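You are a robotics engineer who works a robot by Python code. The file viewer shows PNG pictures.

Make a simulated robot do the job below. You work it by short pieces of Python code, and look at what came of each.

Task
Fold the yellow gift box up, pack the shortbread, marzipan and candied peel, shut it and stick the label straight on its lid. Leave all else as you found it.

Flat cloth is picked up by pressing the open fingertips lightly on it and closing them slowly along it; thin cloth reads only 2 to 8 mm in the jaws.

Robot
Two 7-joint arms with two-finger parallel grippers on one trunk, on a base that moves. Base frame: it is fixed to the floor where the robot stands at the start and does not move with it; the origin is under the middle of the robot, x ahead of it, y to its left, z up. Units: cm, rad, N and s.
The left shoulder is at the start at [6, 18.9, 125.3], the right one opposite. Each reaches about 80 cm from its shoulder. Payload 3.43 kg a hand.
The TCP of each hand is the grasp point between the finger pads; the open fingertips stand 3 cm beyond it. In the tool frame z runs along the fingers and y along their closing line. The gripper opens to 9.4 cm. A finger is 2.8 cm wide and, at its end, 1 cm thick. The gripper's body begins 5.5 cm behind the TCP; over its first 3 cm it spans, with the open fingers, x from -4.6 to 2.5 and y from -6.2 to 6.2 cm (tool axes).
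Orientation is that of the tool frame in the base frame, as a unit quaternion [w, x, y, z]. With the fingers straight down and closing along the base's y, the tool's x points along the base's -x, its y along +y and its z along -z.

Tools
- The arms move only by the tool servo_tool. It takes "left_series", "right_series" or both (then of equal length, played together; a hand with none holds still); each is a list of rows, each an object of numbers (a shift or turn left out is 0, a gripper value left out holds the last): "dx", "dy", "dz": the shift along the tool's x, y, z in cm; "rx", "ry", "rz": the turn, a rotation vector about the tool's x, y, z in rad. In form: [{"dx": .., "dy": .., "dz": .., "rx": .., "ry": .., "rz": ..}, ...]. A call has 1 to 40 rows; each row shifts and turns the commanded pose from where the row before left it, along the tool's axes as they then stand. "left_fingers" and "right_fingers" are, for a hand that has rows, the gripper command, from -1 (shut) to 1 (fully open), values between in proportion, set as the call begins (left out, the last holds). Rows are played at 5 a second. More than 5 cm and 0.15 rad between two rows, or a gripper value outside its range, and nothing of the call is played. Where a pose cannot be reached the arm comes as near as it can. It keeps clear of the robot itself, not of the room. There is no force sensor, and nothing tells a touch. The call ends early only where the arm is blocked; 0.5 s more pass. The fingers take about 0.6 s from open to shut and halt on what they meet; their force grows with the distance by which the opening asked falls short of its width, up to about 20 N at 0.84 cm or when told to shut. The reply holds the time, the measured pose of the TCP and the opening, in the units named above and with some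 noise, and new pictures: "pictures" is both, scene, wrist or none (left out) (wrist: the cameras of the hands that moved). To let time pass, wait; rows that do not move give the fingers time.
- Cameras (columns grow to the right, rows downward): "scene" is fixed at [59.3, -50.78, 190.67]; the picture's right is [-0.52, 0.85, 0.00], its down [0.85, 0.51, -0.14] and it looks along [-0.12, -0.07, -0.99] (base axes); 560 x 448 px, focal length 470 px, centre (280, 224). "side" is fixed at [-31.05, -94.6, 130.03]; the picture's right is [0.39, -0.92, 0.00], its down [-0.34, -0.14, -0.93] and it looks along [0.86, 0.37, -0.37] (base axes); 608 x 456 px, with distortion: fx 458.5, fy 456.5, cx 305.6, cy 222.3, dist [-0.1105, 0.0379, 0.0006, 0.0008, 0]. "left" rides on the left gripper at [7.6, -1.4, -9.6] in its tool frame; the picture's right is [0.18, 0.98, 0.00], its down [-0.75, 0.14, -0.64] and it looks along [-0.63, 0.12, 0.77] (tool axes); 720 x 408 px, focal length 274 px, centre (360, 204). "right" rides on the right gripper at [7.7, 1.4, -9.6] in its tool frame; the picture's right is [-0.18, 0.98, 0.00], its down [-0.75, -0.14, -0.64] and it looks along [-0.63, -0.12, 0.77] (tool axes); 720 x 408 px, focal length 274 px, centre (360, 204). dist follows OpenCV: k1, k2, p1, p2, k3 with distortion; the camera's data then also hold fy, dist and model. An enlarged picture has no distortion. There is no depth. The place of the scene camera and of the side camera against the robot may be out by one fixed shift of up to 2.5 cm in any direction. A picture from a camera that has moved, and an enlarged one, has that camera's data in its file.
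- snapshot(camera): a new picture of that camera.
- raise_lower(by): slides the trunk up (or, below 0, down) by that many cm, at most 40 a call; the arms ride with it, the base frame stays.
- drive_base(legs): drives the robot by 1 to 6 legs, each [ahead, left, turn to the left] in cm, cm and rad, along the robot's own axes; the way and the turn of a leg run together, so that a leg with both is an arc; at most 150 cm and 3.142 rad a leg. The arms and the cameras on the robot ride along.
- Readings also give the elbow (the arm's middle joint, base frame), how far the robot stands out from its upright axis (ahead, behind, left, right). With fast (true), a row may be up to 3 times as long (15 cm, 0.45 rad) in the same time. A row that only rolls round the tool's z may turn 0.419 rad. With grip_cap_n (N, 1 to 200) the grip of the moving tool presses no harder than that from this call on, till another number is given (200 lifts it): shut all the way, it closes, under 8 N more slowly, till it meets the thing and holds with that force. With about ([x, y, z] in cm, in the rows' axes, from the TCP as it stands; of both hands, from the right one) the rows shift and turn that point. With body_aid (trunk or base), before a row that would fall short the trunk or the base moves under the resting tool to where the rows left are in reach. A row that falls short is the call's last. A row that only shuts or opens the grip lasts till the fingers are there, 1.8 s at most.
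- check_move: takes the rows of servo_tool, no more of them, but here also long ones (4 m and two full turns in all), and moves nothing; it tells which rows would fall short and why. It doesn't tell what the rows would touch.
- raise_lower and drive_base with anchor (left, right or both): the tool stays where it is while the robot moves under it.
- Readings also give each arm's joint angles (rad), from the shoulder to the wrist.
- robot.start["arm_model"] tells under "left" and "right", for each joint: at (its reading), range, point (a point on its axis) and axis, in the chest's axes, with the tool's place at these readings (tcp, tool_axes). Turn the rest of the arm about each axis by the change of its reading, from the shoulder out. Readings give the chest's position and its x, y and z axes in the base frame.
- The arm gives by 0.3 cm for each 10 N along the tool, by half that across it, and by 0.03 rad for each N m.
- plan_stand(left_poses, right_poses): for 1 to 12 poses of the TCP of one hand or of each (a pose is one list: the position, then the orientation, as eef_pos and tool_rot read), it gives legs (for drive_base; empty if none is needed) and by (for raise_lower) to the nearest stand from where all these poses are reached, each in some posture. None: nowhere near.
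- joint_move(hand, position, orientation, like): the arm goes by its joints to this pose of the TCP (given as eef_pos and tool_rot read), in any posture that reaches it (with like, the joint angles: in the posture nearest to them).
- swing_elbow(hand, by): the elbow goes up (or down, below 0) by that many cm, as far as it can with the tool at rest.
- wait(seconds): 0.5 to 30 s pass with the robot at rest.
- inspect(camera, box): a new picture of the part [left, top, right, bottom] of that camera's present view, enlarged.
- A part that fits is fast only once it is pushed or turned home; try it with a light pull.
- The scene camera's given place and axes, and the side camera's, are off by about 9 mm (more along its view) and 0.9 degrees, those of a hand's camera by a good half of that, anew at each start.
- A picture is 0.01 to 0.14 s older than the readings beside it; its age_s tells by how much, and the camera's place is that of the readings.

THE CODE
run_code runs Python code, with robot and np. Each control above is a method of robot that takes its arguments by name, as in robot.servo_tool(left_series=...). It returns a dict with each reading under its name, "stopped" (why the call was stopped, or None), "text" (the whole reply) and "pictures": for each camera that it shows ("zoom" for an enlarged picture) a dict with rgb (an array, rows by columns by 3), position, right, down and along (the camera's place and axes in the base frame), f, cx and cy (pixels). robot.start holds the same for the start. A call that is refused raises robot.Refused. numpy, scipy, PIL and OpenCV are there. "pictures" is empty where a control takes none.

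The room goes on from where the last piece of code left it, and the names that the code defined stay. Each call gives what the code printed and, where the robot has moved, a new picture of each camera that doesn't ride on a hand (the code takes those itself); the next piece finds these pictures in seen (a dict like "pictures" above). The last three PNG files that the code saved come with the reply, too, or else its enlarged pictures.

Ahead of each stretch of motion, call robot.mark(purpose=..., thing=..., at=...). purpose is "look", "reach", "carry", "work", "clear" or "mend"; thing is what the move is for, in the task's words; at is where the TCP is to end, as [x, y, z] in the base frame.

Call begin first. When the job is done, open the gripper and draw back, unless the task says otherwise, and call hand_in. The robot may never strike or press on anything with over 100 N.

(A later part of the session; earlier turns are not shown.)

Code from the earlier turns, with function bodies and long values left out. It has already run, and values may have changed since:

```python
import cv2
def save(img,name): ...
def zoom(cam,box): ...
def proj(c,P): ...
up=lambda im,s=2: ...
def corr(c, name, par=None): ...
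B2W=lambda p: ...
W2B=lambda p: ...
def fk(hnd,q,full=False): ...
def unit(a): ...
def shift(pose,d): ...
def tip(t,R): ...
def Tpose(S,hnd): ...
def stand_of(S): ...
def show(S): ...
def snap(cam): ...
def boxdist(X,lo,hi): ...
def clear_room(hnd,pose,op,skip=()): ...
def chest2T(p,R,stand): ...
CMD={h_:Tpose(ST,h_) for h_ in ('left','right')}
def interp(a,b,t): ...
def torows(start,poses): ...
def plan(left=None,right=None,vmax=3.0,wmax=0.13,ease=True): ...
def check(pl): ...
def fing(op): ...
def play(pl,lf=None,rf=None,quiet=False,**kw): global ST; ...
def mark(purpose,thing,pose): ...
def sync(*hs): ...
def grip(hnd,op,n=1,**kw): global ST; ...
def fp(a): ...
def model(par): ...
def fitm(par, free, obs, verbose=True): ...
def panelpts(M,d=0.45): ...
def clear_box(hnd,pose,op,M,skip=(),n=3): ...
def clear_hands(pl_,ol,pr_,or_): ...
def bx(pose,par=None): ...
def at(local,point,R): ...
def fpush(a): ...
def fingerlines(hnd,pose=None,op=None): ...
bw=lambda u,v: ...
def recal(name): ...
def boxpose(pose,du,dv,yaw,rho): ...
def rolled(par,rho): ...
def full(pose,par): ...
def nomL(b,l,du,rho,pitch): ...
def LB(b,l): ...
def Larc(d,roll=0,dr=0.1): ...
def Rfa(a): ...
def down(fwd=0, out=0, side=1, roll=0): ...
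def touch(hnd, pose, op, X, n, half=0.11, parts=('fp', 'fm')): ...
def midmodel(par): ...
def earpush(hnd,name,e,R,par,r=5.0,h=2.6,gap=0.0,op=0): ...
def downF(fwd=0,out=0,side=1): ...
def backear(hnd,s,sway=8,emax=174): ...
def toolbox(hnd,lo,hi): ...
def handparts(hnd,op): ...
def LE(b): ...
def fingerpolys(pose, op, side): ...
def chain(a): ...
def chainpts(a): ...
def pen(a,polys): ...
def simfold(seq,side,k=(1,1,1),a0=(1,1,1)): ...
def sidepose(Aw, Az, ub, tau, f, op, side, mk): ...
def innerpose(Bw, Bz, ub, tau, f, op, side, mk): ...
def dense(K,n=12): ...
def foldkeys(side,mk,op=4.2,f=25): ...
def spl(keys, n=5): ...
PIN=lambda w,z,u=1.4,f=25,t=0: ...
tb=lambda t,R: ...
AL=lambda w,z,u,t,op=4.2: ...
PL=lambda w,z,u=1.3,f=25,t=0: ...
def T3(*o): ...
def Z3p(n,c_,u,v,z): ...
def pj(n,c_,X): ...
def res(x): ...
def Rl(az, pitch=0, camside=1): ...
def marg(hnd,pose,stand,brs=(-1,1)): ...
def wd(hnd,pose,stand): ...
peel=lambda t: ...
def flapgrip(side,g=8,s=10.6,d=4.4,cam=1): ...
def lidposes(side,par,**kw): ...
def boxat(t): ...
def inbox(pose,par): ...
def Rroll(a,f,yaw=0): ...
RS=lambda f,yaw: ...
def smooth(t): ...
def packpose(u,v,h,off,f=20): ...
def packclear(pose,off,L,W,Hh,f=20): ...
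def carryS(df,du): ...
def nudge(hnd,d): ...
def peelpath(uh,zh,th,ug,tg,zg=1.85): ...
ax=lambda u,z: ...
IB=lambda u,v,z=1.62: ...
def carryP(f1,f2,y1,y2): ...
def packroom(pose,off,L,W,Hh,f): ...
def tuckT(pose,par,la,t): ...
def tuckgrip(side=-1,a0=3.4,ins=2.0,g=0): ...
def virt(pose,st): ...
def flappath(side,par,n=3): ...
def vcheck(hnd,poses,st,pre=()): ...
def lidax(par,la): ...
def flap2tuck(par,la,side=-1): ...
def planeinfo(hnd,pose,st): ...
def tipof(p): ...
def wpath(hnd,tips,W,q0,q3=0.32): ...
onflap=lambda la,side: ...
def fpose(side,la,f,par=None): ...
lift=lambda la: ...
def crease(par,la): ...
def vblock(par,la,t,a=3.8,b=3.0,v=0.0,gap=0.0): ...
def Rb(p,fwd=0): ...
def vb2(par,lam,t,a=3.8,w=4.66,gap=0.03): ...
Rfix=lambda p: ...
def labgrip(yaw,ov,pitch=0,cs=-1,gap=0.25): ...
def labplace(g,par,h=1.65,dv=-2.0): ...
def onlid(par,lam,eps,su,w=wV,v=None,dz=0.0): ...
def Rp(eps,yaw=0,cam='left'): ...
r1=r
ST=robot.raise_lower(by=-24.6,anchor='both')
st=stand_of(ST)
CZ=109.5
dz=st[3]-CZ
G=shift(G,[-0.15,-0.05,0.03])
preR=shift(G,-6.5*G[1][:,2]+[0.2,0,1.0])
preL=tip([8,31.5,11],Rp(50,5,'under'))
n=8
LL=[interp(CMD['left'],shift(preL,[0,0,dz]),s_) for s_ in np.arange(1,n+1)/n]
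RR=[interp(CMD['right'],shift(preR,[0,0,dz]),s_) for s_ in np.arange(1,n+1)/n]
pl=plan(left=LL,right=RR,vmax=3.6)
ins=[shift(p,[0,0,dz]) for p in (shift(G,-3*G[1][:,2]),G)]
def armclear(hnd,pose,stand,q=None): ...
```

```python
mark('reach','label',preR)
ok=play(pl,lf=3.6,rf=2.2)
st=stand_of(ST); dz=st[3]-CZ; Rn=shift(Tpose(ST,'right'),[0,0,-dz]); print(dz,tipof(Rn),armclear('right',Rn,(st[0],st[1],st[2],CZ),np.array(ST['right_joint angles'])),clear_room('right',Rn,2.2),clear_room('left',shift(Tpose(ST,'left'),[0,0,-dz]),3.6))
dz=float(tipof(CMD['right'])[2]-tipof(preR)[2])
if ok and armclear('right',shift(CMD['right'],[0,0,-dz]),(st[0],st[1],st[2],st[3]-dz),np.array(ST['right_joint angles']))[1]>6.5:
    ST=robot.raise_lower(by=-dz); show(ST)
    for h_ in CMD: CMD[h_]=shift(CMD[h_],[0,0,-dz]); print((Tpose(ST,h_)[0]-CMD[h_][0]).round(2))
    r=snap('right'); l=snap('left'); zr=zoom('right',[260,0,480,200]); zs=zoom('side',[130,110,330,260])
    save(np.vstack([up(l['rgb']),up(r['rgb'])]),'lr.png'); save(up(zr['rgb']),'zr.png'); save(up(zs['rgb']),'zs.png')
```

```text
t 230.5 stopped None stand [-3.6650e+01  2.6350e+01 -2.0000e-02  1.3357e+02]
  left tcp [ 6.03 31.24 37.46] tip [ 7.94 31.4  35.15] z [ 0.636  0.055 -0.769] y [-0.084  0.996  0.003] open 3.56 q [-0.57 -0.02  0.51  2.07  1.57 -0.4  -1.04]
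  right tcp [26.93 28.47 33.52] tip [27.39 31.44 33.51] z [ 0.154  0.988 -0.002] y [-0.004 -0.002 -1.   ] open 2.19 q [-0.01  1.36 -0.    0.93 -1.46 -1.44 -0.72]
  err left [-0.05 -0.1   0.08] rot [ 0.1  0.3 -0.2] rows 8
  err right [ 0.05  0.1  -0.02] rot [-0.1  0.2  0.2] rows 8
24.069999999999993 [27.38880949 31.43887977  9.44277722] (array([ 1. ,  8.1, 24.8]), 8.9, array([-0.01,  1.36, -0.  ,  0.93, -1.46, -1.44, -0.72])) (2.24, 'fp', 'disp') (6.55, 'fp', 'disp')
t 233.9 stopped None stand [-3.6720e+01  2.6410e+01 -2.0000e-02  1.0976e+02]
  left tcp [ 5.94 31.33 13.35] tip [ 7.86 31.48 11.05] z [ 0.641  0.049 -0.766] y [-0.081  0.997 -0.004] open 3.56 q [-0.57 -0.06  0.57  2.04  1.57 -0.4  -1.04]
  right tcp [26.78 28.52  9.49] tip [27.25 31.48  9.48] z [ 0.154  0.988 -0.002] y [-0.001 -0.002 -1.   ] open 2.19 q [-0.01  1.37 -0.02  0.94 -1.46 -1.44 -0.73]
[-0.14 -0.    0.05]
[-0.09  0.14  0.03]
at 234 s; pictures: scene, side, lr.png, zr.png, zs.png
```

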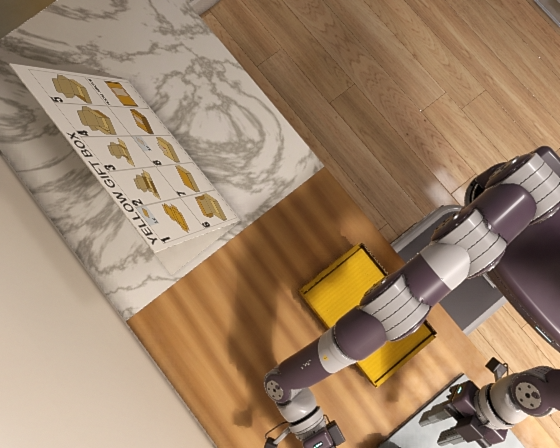

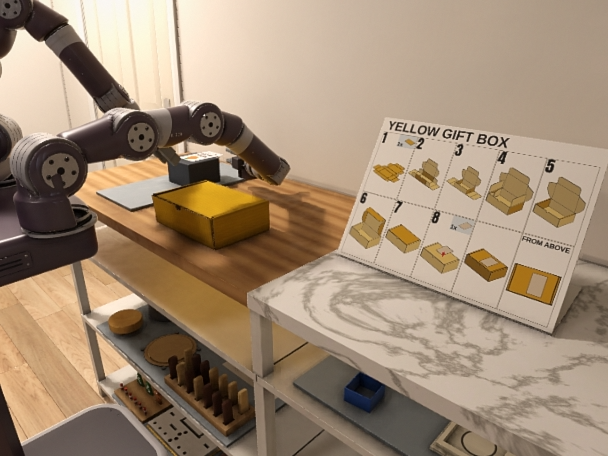

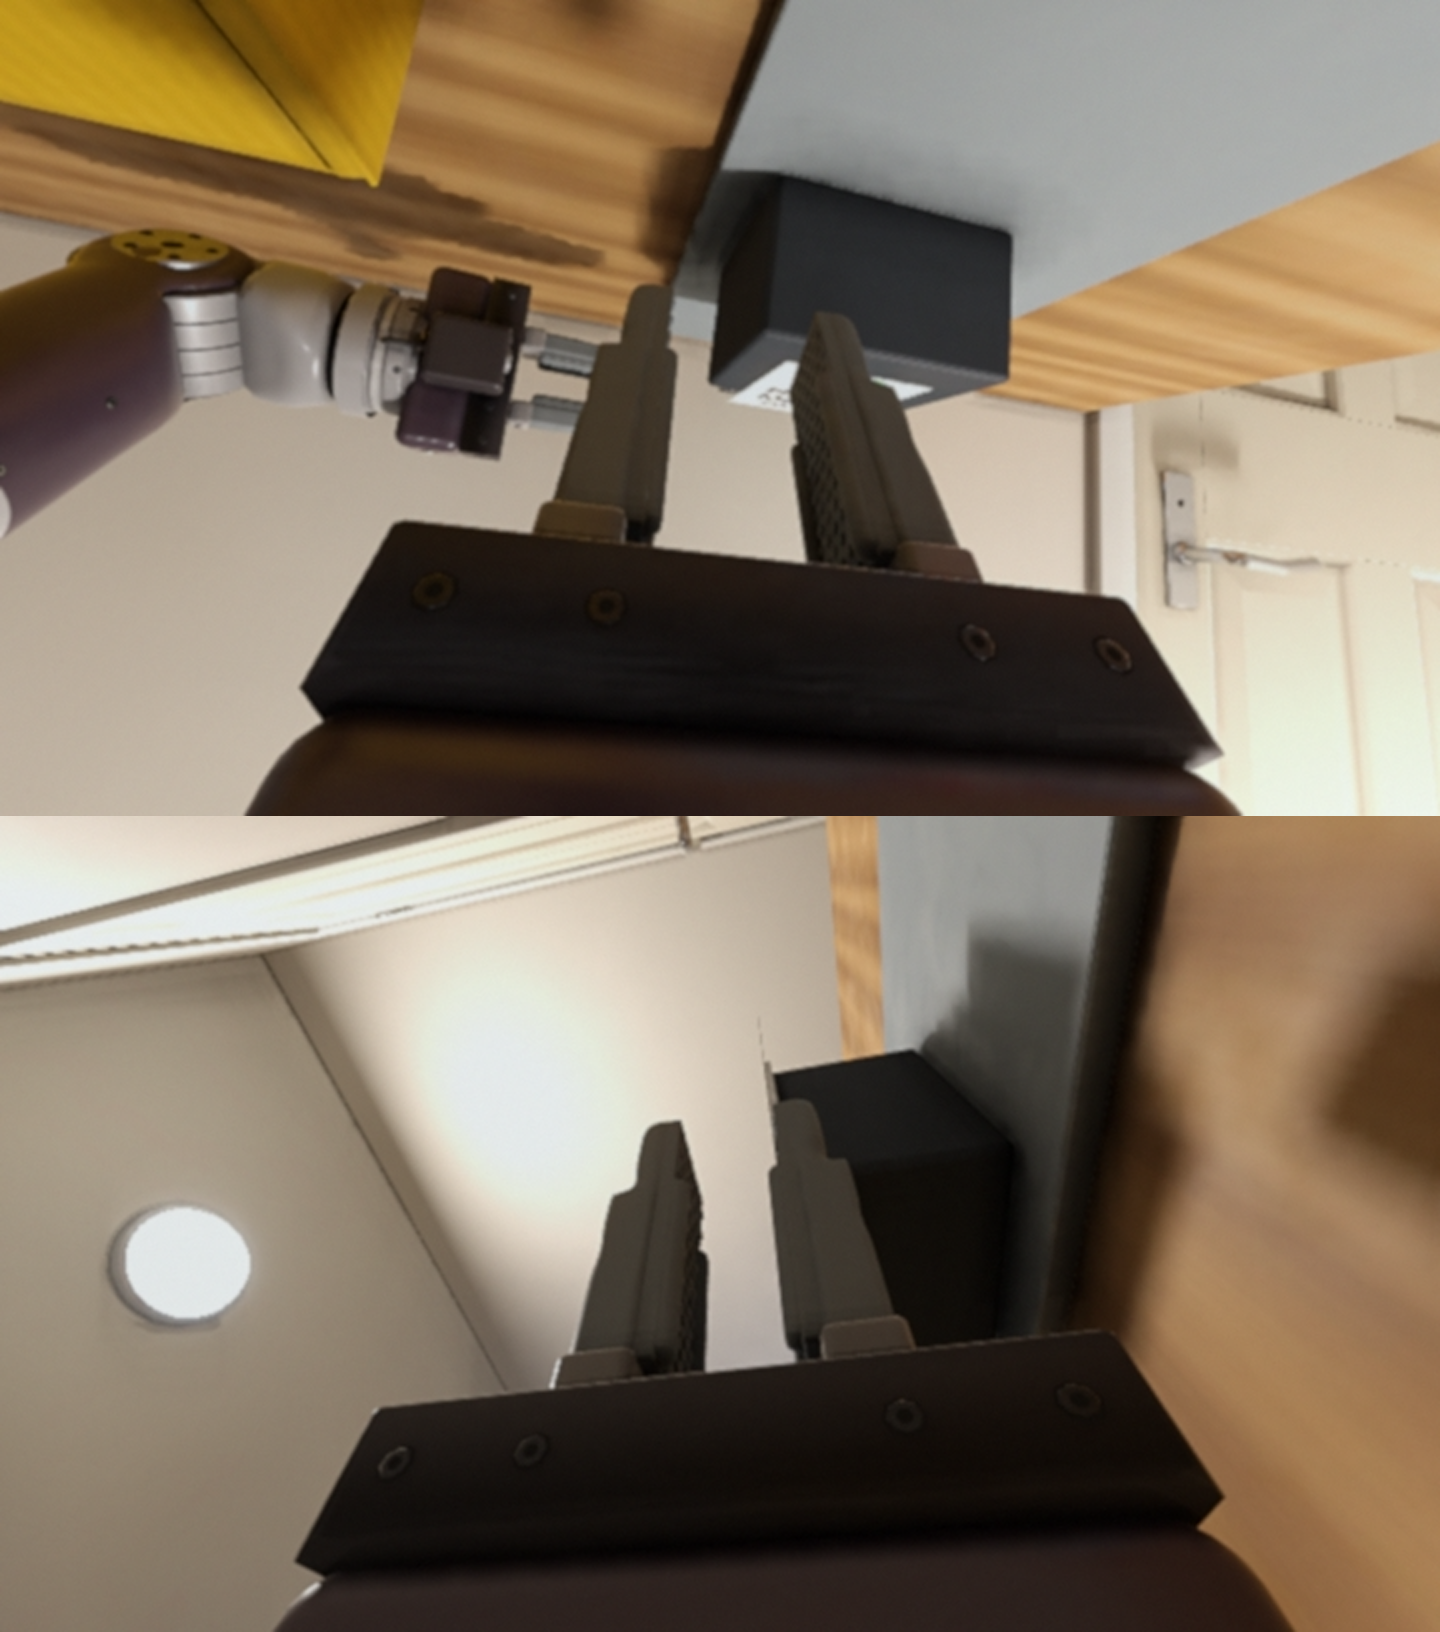

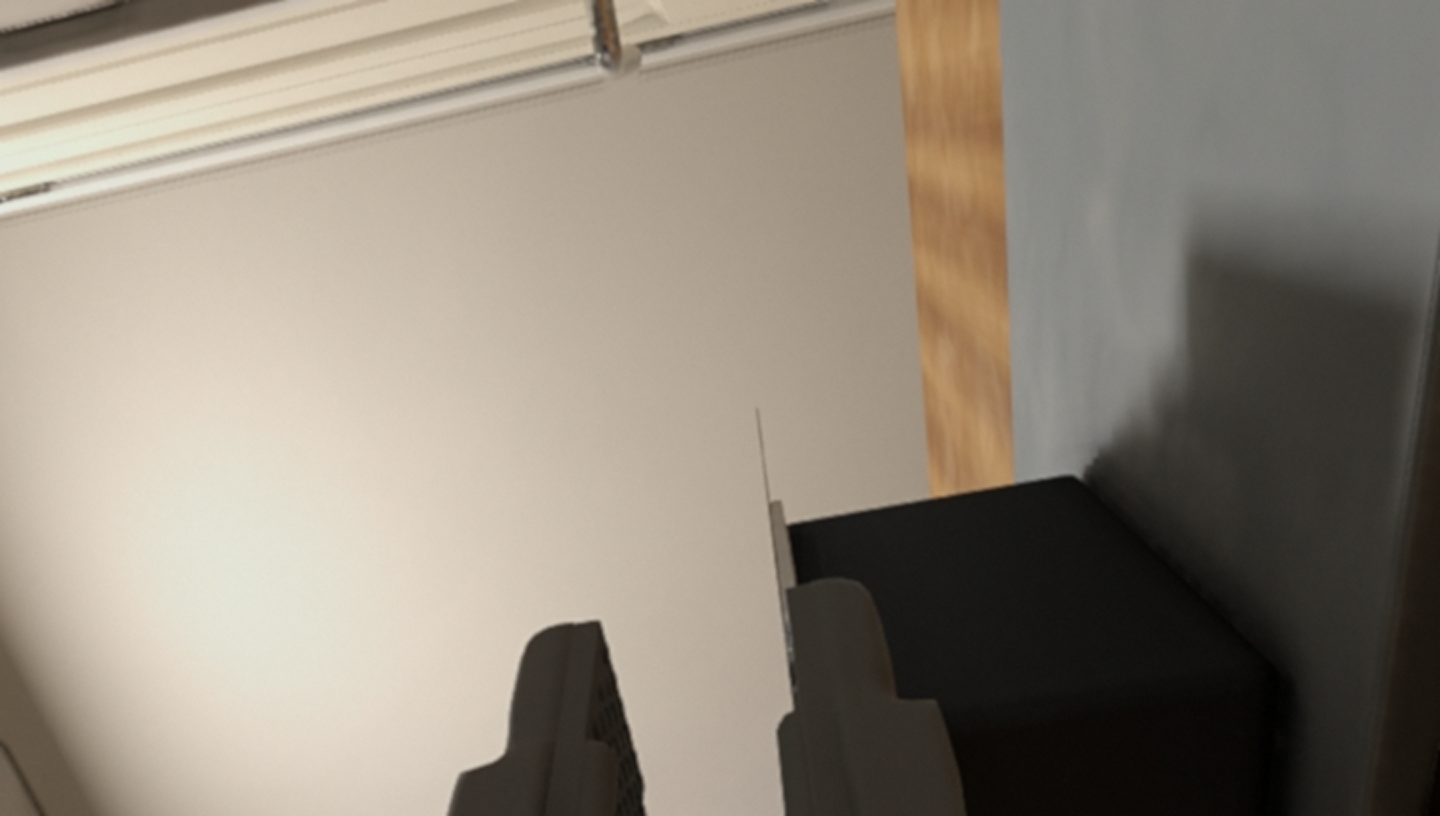

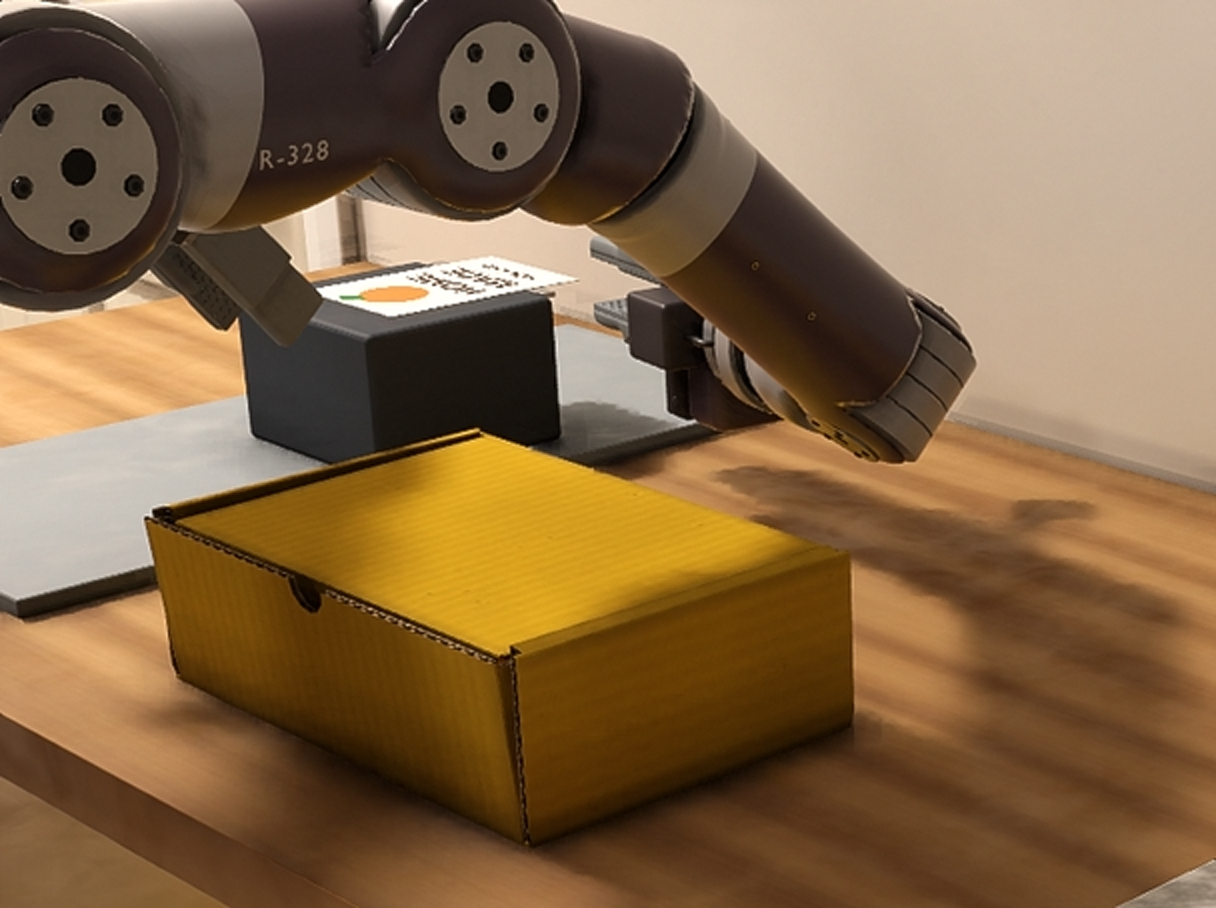

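```python
zr2=zr; zr1=None
print('far left',T3(('right',r1,834,897-816),('right',zr2,757,408)))
print('plate far left',T3(('right',r1,833,952-816),('right',zr2,771,503)))
for z_ in (8.35,8.45,8.55):
    print(z_,[Z3p('right',r1,*p,z_).tolist()[:2] for p in ((905,881-816),(834,897-816),(921,1161-816),(856,1116-816))],Z3p('right',r1,928,951-816,z_-0.1))
c=corr(zr2,'right'); print(W2B(c['position']))
def ray(c_,n,u,v):
    c=corr(c_,n); d=np.asarray(c['along'])+np.asarray(c['right'])*(u/2-c['cx'])/c['f']+np.asarray(c['down'])*(v/2-c['cy'])/c['f']; o=W2B(c['position']); return o,unit(W2B(np.asarray(c['position'])+d)-o)
o_,d_=ray(zr2,'right',757,408); print([(o_+d_*(v_-o_[1])/d_[1]).round(2) for v_ in (43.1,43.45)])
o_,d_=ray(zr2,'right',771,503); print([(o_+d_*(v_-o_[1])/d_[1]).round(2) for v_ in (44.4,44.7)])
# the lower pad's tip corner, as a check of the camera against the fingers
p=Tpose(ST,'right'); X=p[0]+np.array([[1.4,1.095,3],[1.4,-1.095,3],[-1.4,-1.095,3]])@p[1].T; print(proj(corr(zr2,'right'),B2W(X))*2)
```

```text
far left (array([28.32, 43.52,  8.28]), array([0.08, 0.08]))
plate far left (array([25.85, 44.71,  8.27]), array([0.11, 0.11]))
8.35 [[28.18, 35.82], [28.25, 43.22], [16.75, 36.01], [16.8, 43.85]] [25.78 34.58  8.25]
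8.45 [[28.18, 35.62], [28.25, 42.95], [16.86, 35.8], [16.91, 43.58]] [25.8  34.39  8.35]
8.55 [[28.18, 35.42], [28.25, 42.68], [16.97, 35.6], [17.01, 43.3]] [25.83 34.2   8.45]
[33.36547851 17.72781392  8.3065699 ]
[array([28.47, 43.1 ,  8.32]), array([28.4 , 43.45,  8.32])]
[array([26.04, 44.4 ,  8.32]), array([25.96, 44.7 ,  8.32])]
[[777.0583909  584.91049282]
 [606.45570707 614.45320224]
 [651.79575551 785.05948387]]
at 234 s; pictures: none, as the robot has not moved
```

```python
nudge('right',[-0.05,0.12,0.0])
RG=G[1]; G=tip([28.08,37.72,8.43],RG)
P_=spl([CMD['right'],shift(G,-3.6*RG[:,2]+[0.05,0,0.15]),G],3)
pl=plan(right=P_,vmax=1.4); r=check(pl)
mark('reach','label',G)
if r['text'].startswith('every'):
    ok=play(pl)
    zr=zoom('right',[260,60,480,260]); zs=zoom('side',[175,130,255,190]); l=snap('left')
    save(up(zr['rgb']),'zr.png'); save(up(zs['rgb']),'zs.png')
```

```text
check: every row is in reach
t 236.0 stopped None stand [-3.6710e+01  2.6430e+01 -2.0000e-02  1.0976e+02]
  left tcp [ 5.93 31.35 13.31] tip [ 7.85 31.5  11.01] z [ 0.641  0.049 -0.766] y [-0.083  0.997 -0.005] open 3.56 q [-0.57 -0.06  0.57  2.04  1.57 -0.4  -1.04]
  right tcp [27.67 34.75  8.57] tip [28.14 37.71  8.56] z [ 0.154  0.988 -0.002] y [-0.001 -0.002 -1.   ] open 2.19 q [-0.13  1.47 -0.06  0.81 -1.4  -1.35 -0.67]
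  err right [ 0.06 -0.01  0.14] rot [-0.1  0.1  0.2] rows 6
at 236 s; pictures: scene, side, zr.png, zs.png
```

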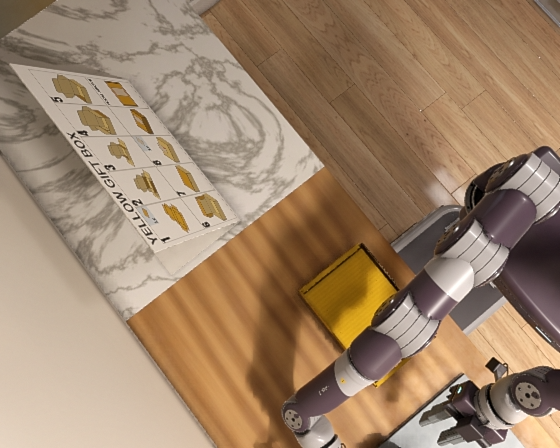

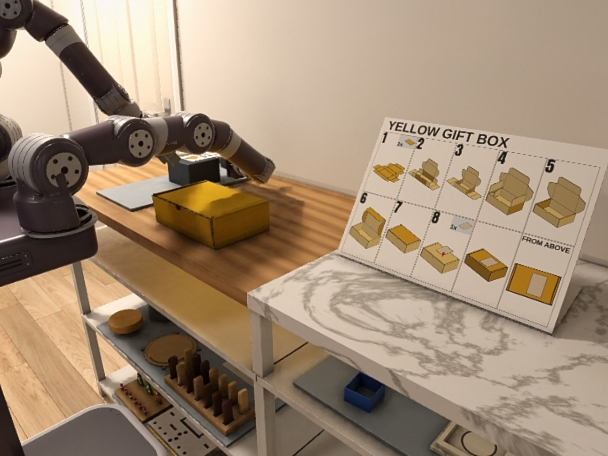

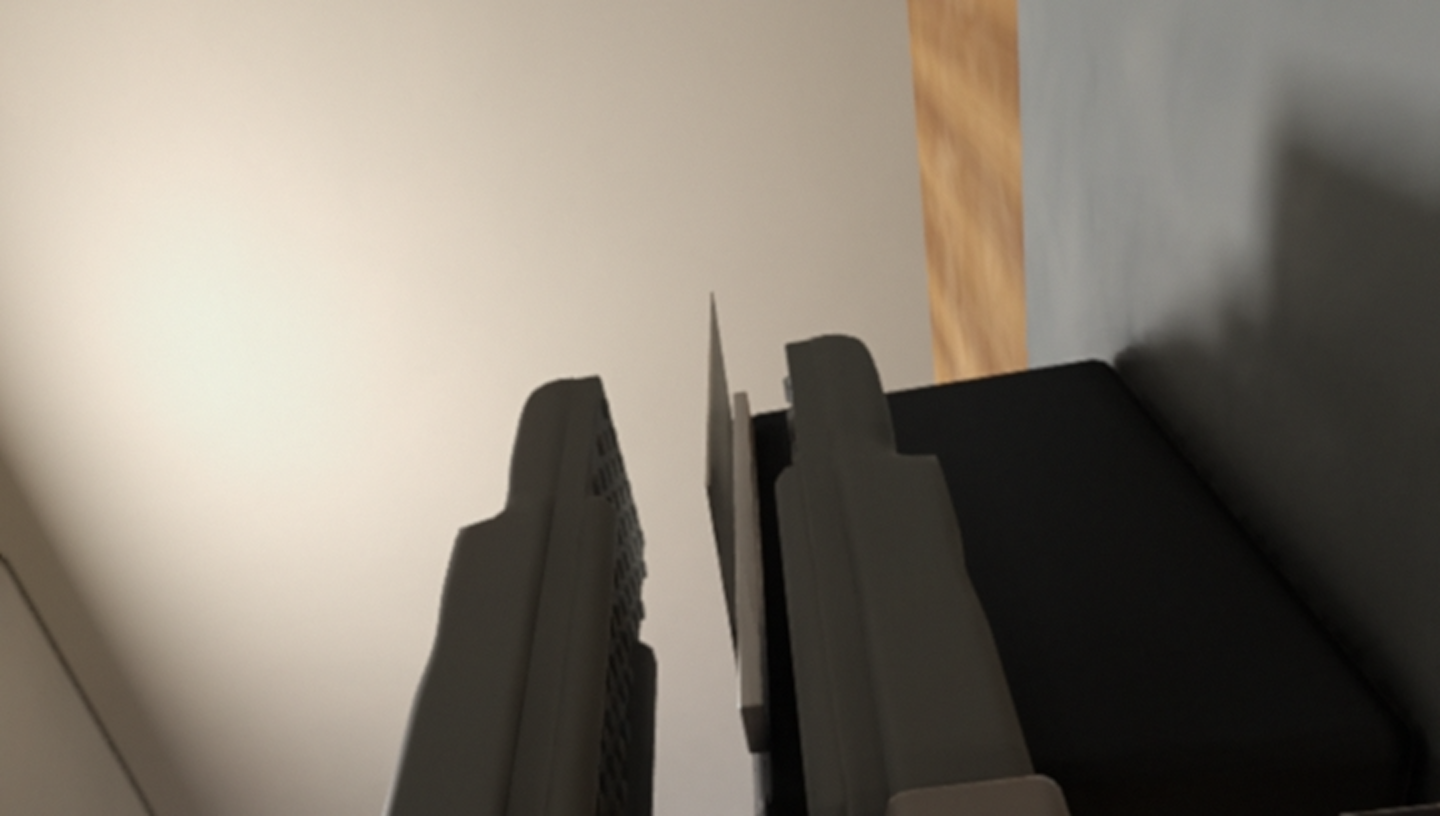

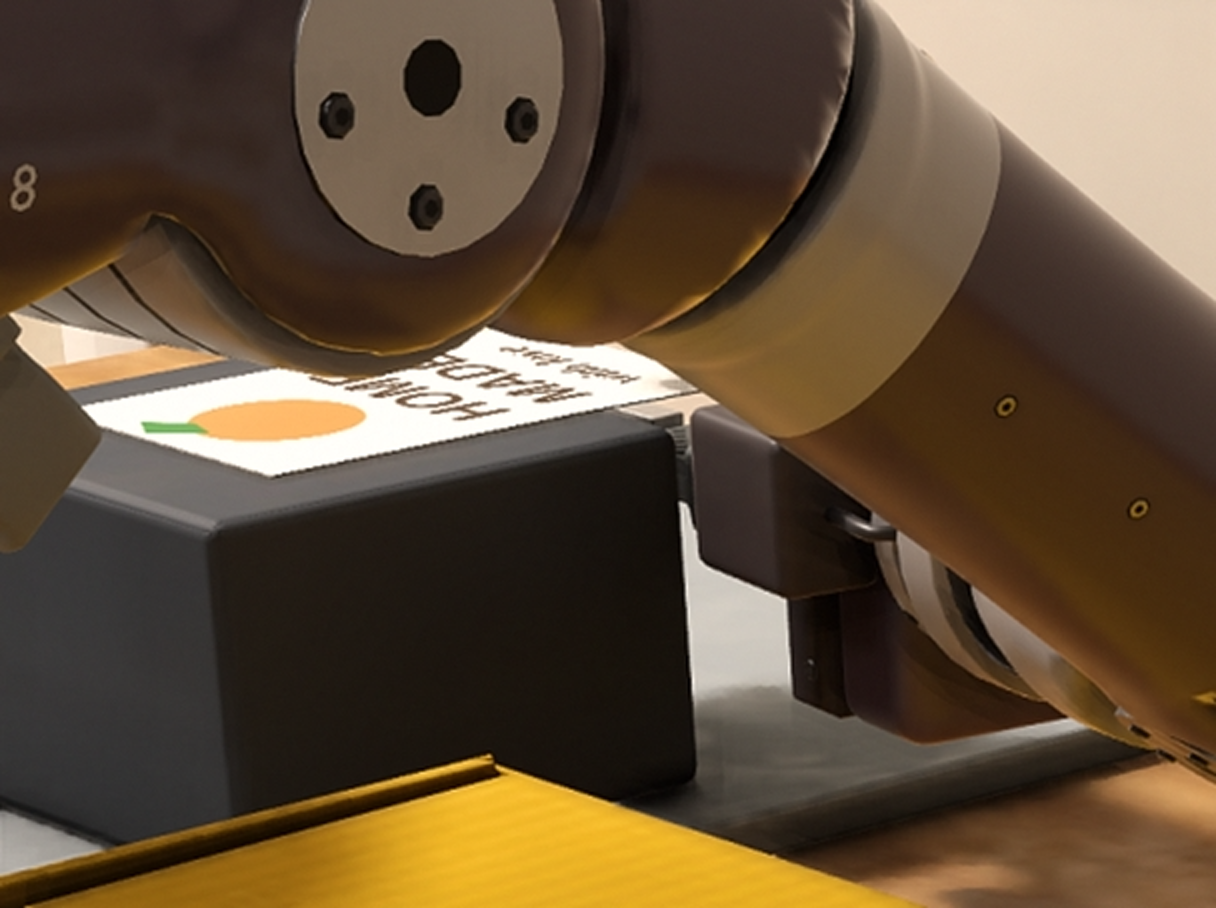

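```python
for px,v_ in (((707,489),35.75),((712,292),43.35),((742,707),34.5),((735,393),44.7)):
    o_,d_=ray(zr,'right',*px); print(px,(o_+d_*(v_-o_[1])/d_[1]).round(2))
nudge('right',[0.03,0,0.08]); G=CMD['right']
mark('work','label',shift(G,[0,0,1.2]))
pl={'right':[G,G,G,shift(G,[0,0,0.3]),shift(G,[-0.03,0,0.75]),shift(G,[-0.08,0,1.2])]}
ok=play(pl,rf=0)
zr=zoom('right',[260,60,480,260]); zs=zoom('side',[150,125,250,200]); l=snap('left'); zl=zoom('left',[320,130,520,250])
save(up(zr['rgb']),'zr.png'); save(up(zs['rgb']),'zs.png'); save(up(zl['rgb']),'zl.png')
```

```text
(707, 489) [28.26 35.75  8.4 ]
(712, 292) [28.29 43.35  8.37]
(742, 707) [25.98 34.5   8.38]
(735, 393) [25.84 44.7   8.36]
t 237.8 stopped None stand [-3.6710e+01  2.6430e+01 -2.0000e-02  1.0976e+02]
  left tcp [ 5.96 31.28 13.29] tip [ 7.89 31.42 10.99] z [ 0.641  0.049 -0.766] y [-0.081  0.997 -0.004] open 3.56 q [-0.57 -0.06  0.57  2.04  1.57 -0.4  -1.04]
  right tcp [27.66 34.62  9.5 ] tip [28.12 37.58  9.49] z [ 0.154  0.988 -0.002] y [-0.004 -0.002 -1.   ] open 0.02 q [-0.12  1.44 -0.05  0.83 -1.4  -1.35 -0.66]
  err right [ 0.1  -0.14 -0.21] rot [-0.1  0.2  0.2] rows 6
at 238 s; pictures: scene, side, zr.png, zs.png, zl.png
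```

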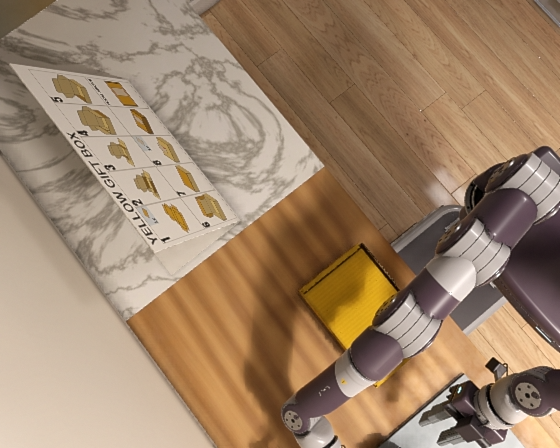

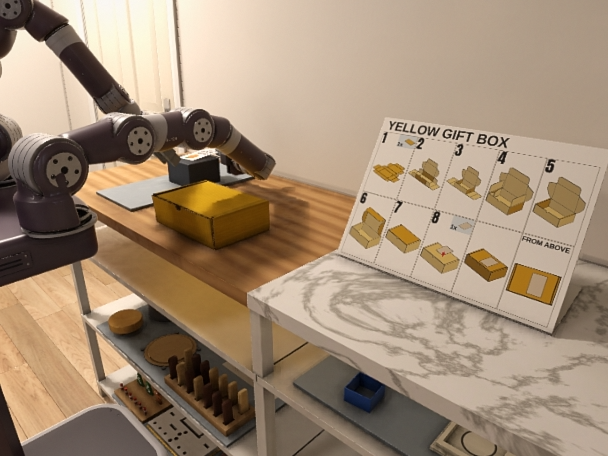

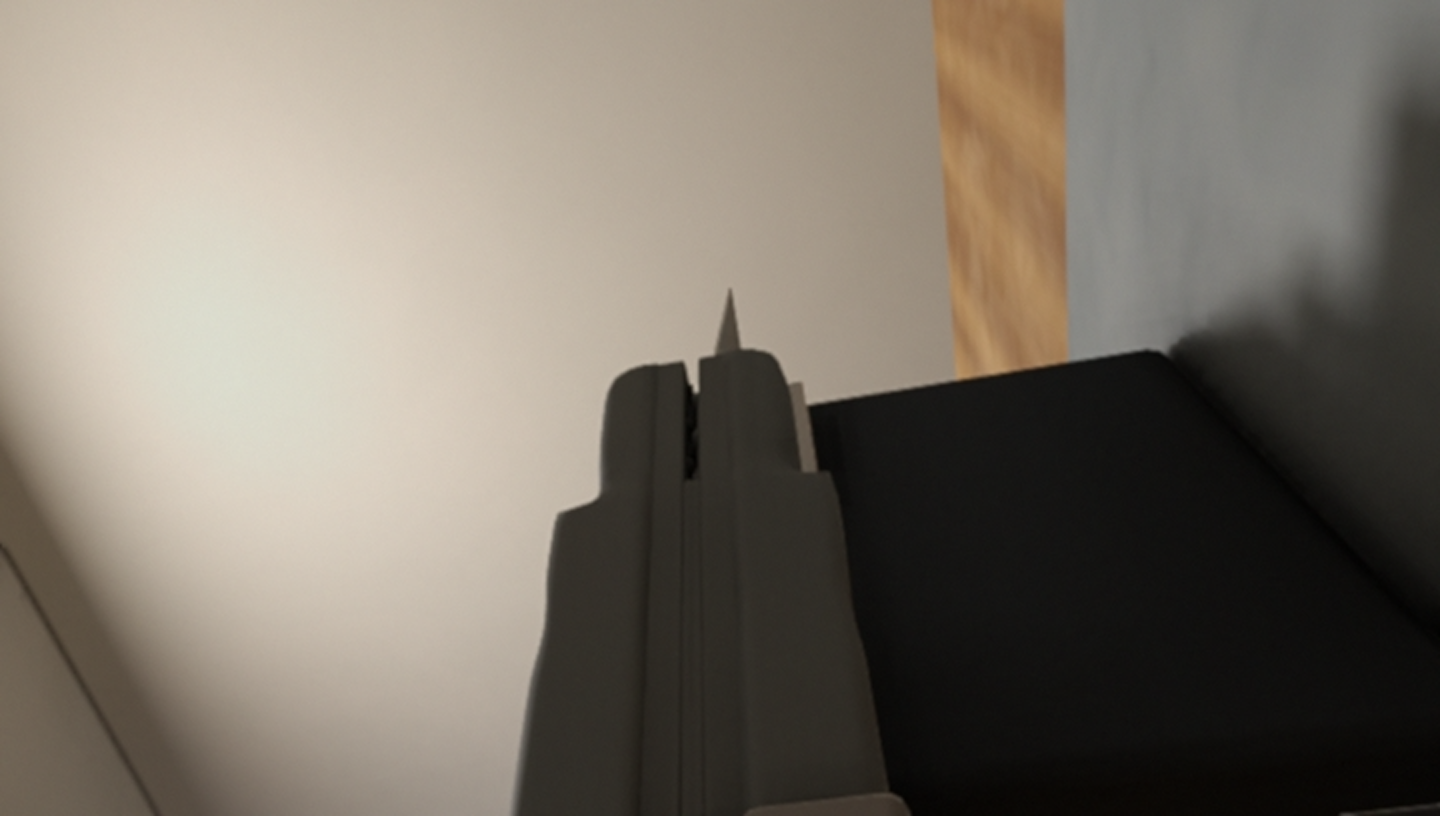

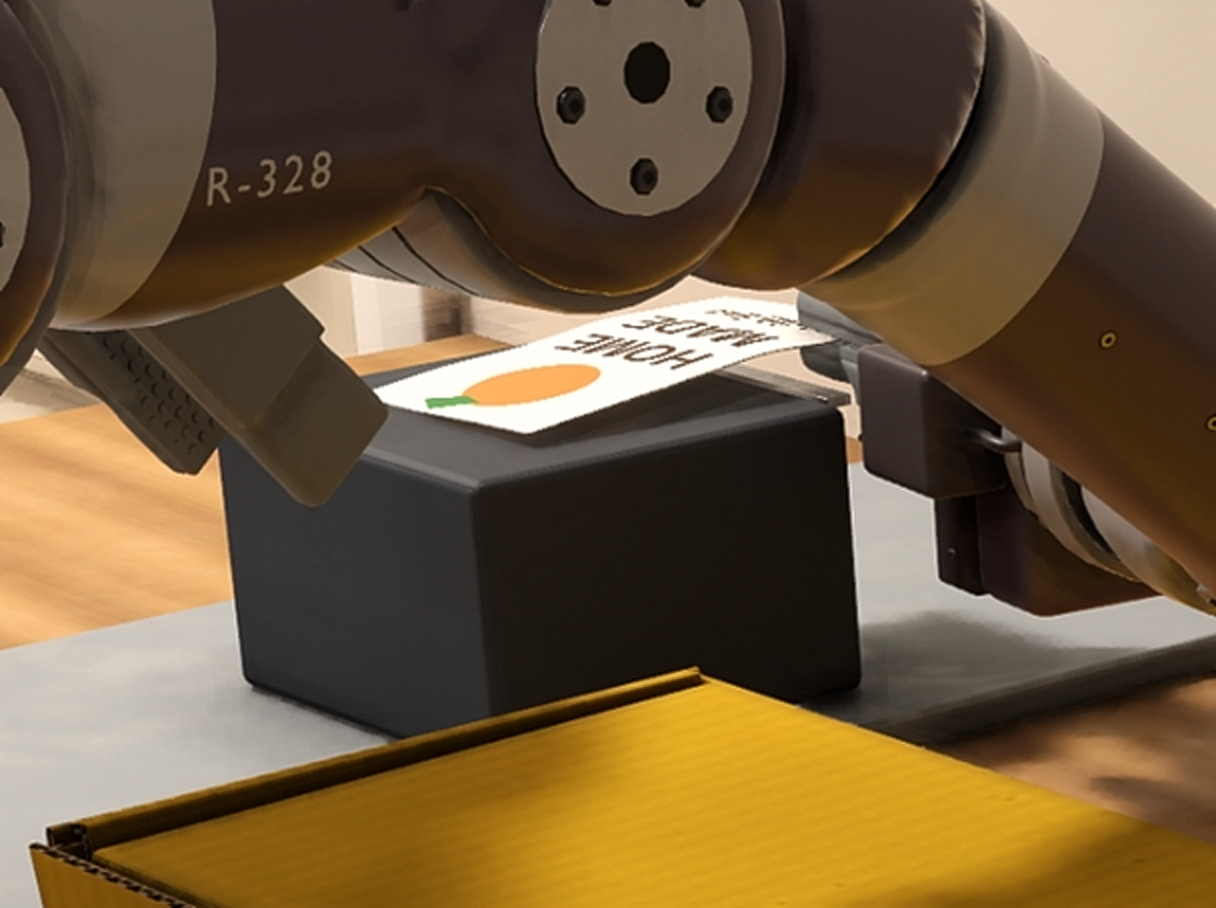

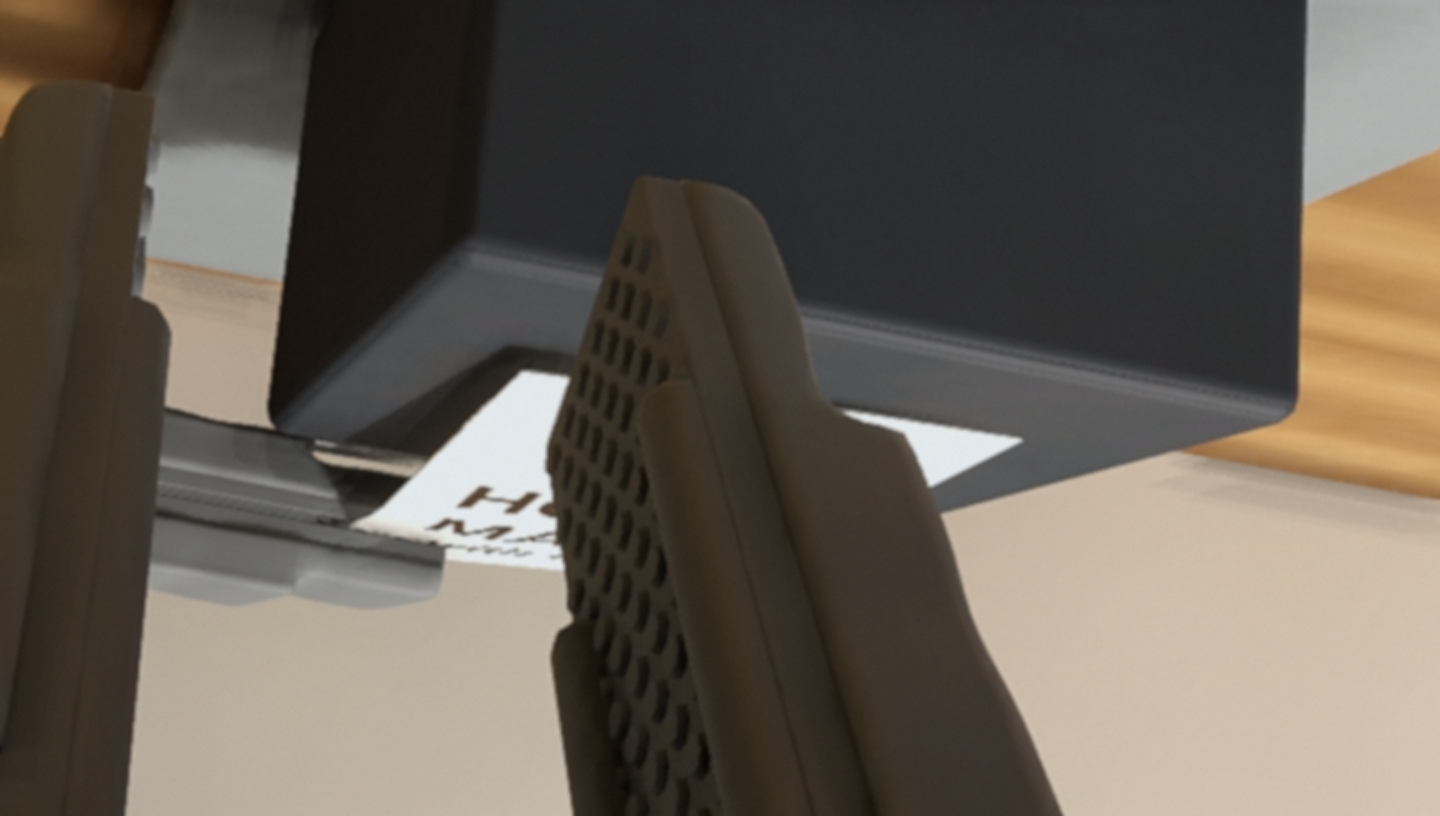

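```python
print('near right',T3(('side',zs,527,433),('left',zl,519,371)))
zs2=zoom('side',[175,140,230,175]); save(up(zs2['rgb']),'zs.png')
print([Z3p('left',zl,1022,439,z_) for z_ in (8.4,8.6,8.8)],[Z3p('left',zl,519,371,z_) for z_ in (8.4,8.6,8.8)])
o_,d_=ray(zr,'right',730,288); print((o_+d_*(43.35-o_[1])/d_[1]).round(2))
```

```text
Traceback (most recent call last):
  File "code181", line 2, in <module>
    print('near right',T3(('side',zs,527,433),('left',zl,519,371)))
                       ~~^^^^^^^^^^^^^^^^^^^^^^^^^^^^^^^^^^^^^^^^^
  File "code100", line 2, in T3
    P,r=tri([(corr(c_,n),u/2,v/2) for n,c_,u,v in o]); return W2B(P).round(2),np.round(r,2)
        ~~~^^^^^^^^^^^^^^^^^^^^^^^^^^^^^^^^^^^^^^^^^^
  File "code4", line 22, in tri
    o,d=ray(c,u,v); M=np.eye(3)-np.outer(d,d);A+=M;b+=M@o
        ~~~^^^^^^^
TypeError: ray() missing 1 required positional argument: 'v'
at 238 s; pictures: none, as the robot has not moved
```

```python
def ray(c,u,v):
    x=(u-c['cx'])/c['f']; y=(v-c['cy'])/c.get('fy',c['f'])
    if c.get('dist') is not None and np.any(c['dist']):
        x,y=cv2.undistortPoints(np.array([[[x,y]]],float),np.eye(3),np.asarray(c['dist'],float))[0,0]
    return np.asarray(c['position'],float),unit(np.asarray(c['along'])+np.asarray(c['right'])*x+np.asarray(c['down'])*y)
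def rayT(c_,n,u,v):
    o,d=ray(corr(c_,n),u/2,v/2); a=W2B(o); return a,unit(W2B(o+d)-a)
print('near right',T3(('side',zs,527,433),('left',zl,519,371)))
zs2=zoom('side',[175,140,230,175]); save(up(zs2['rgb']),'zs.png')
print([Z3p('left',zl,1022,439,z_) for z_ in (8.4,8.6,8.8)],[Z3p('left',zl,519,371,z_) for z_ in (8.4,8.6,8.8)])
o_,d_=rayT(zr,'right',730,288); print((o_+d_*(43.35-o_[1])/d_[1]).round(2))
```

```text
near right (array([17.13, 35.69,  8.82]), array([0.1, 0.1]))
[array([17.82, 43.65,  8.4 ]), array([17.16, 43.23,  8.6 ]), array([16.5 , 42.81,  8.8 ])] [array([18.95, 36.27,  8.4 ]), array([18.26, 36.05,  8.6 ]), array([17.57, 35.83,  8.8 ])]
[28.39 43.35  9.19]
at 238 s; pictures: zs.png
```

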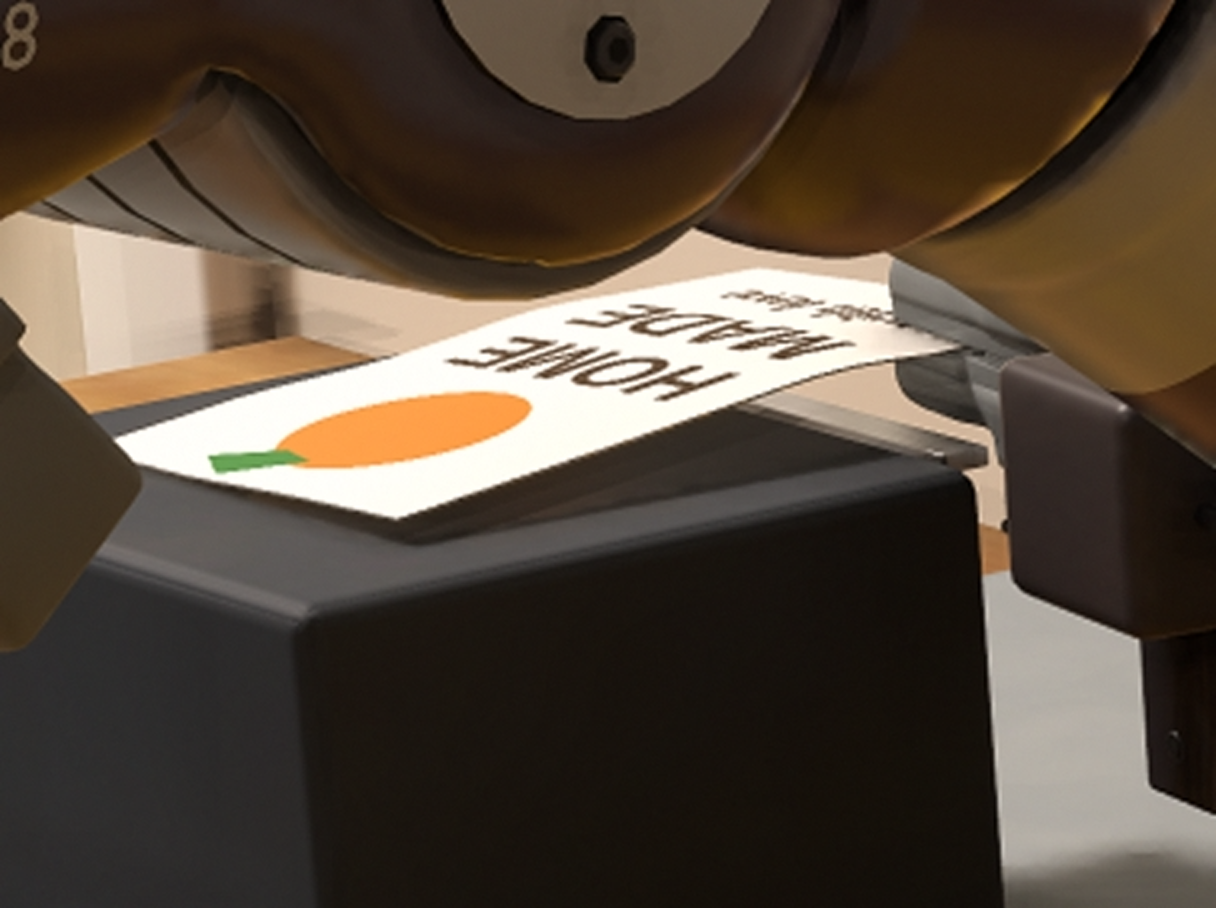

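```python
a=CMD['right']; pl=plan(right=[shift(a,[-0.25,0,1.2]),shift(a,[-0.9,-0.1,3.6])],vmax=0.9); r=check(pl)
mark('carry','label',pl['right'][-1]); ok=play(pl)
zr=zoom('right',[260,60,480,260]); zs=zoom('side',[165,120,245,180]); zl=zoom('left',[300,130,520,270])
save(up(zr['rgb']),'zr.png'); save(up(zs['rgb']),'zs.png'); save(up(zl['rgb']),'zl.png')
```

```text
check: every row is in reach
t 239.2 stopped None stand [-3.6720e+01  2.6430e+01 -2.0000e-02  1.0976e+02]
  left tcp [ 5.94 31.28 13.3 ] tip [ 7.87 31.42 11.  ] z [ 0.641  0.049 -0.766] y [-0.081  0.997 -0.004] open 3.56 q [-0.57 -0.06  0.57  2.04  1.57 -0.4  -1.04]
  right tcp [26.71 34.63 13.4 ] tip [27.17 37.6  13.39] z [ 0.155  0.988 -0.003] y [-0.006 -0.002 -1.   ] open 0.02 q [-0.12  1.28 -0.02  0.98 -1.4  -1.35 -0.69]
  err right [ 0.05 -0.03  0.09] rot [-0.1  0.3  0.1] rows 6
at 239 s; pictures: scene, side, zr.png, zs.png, zl.png
```

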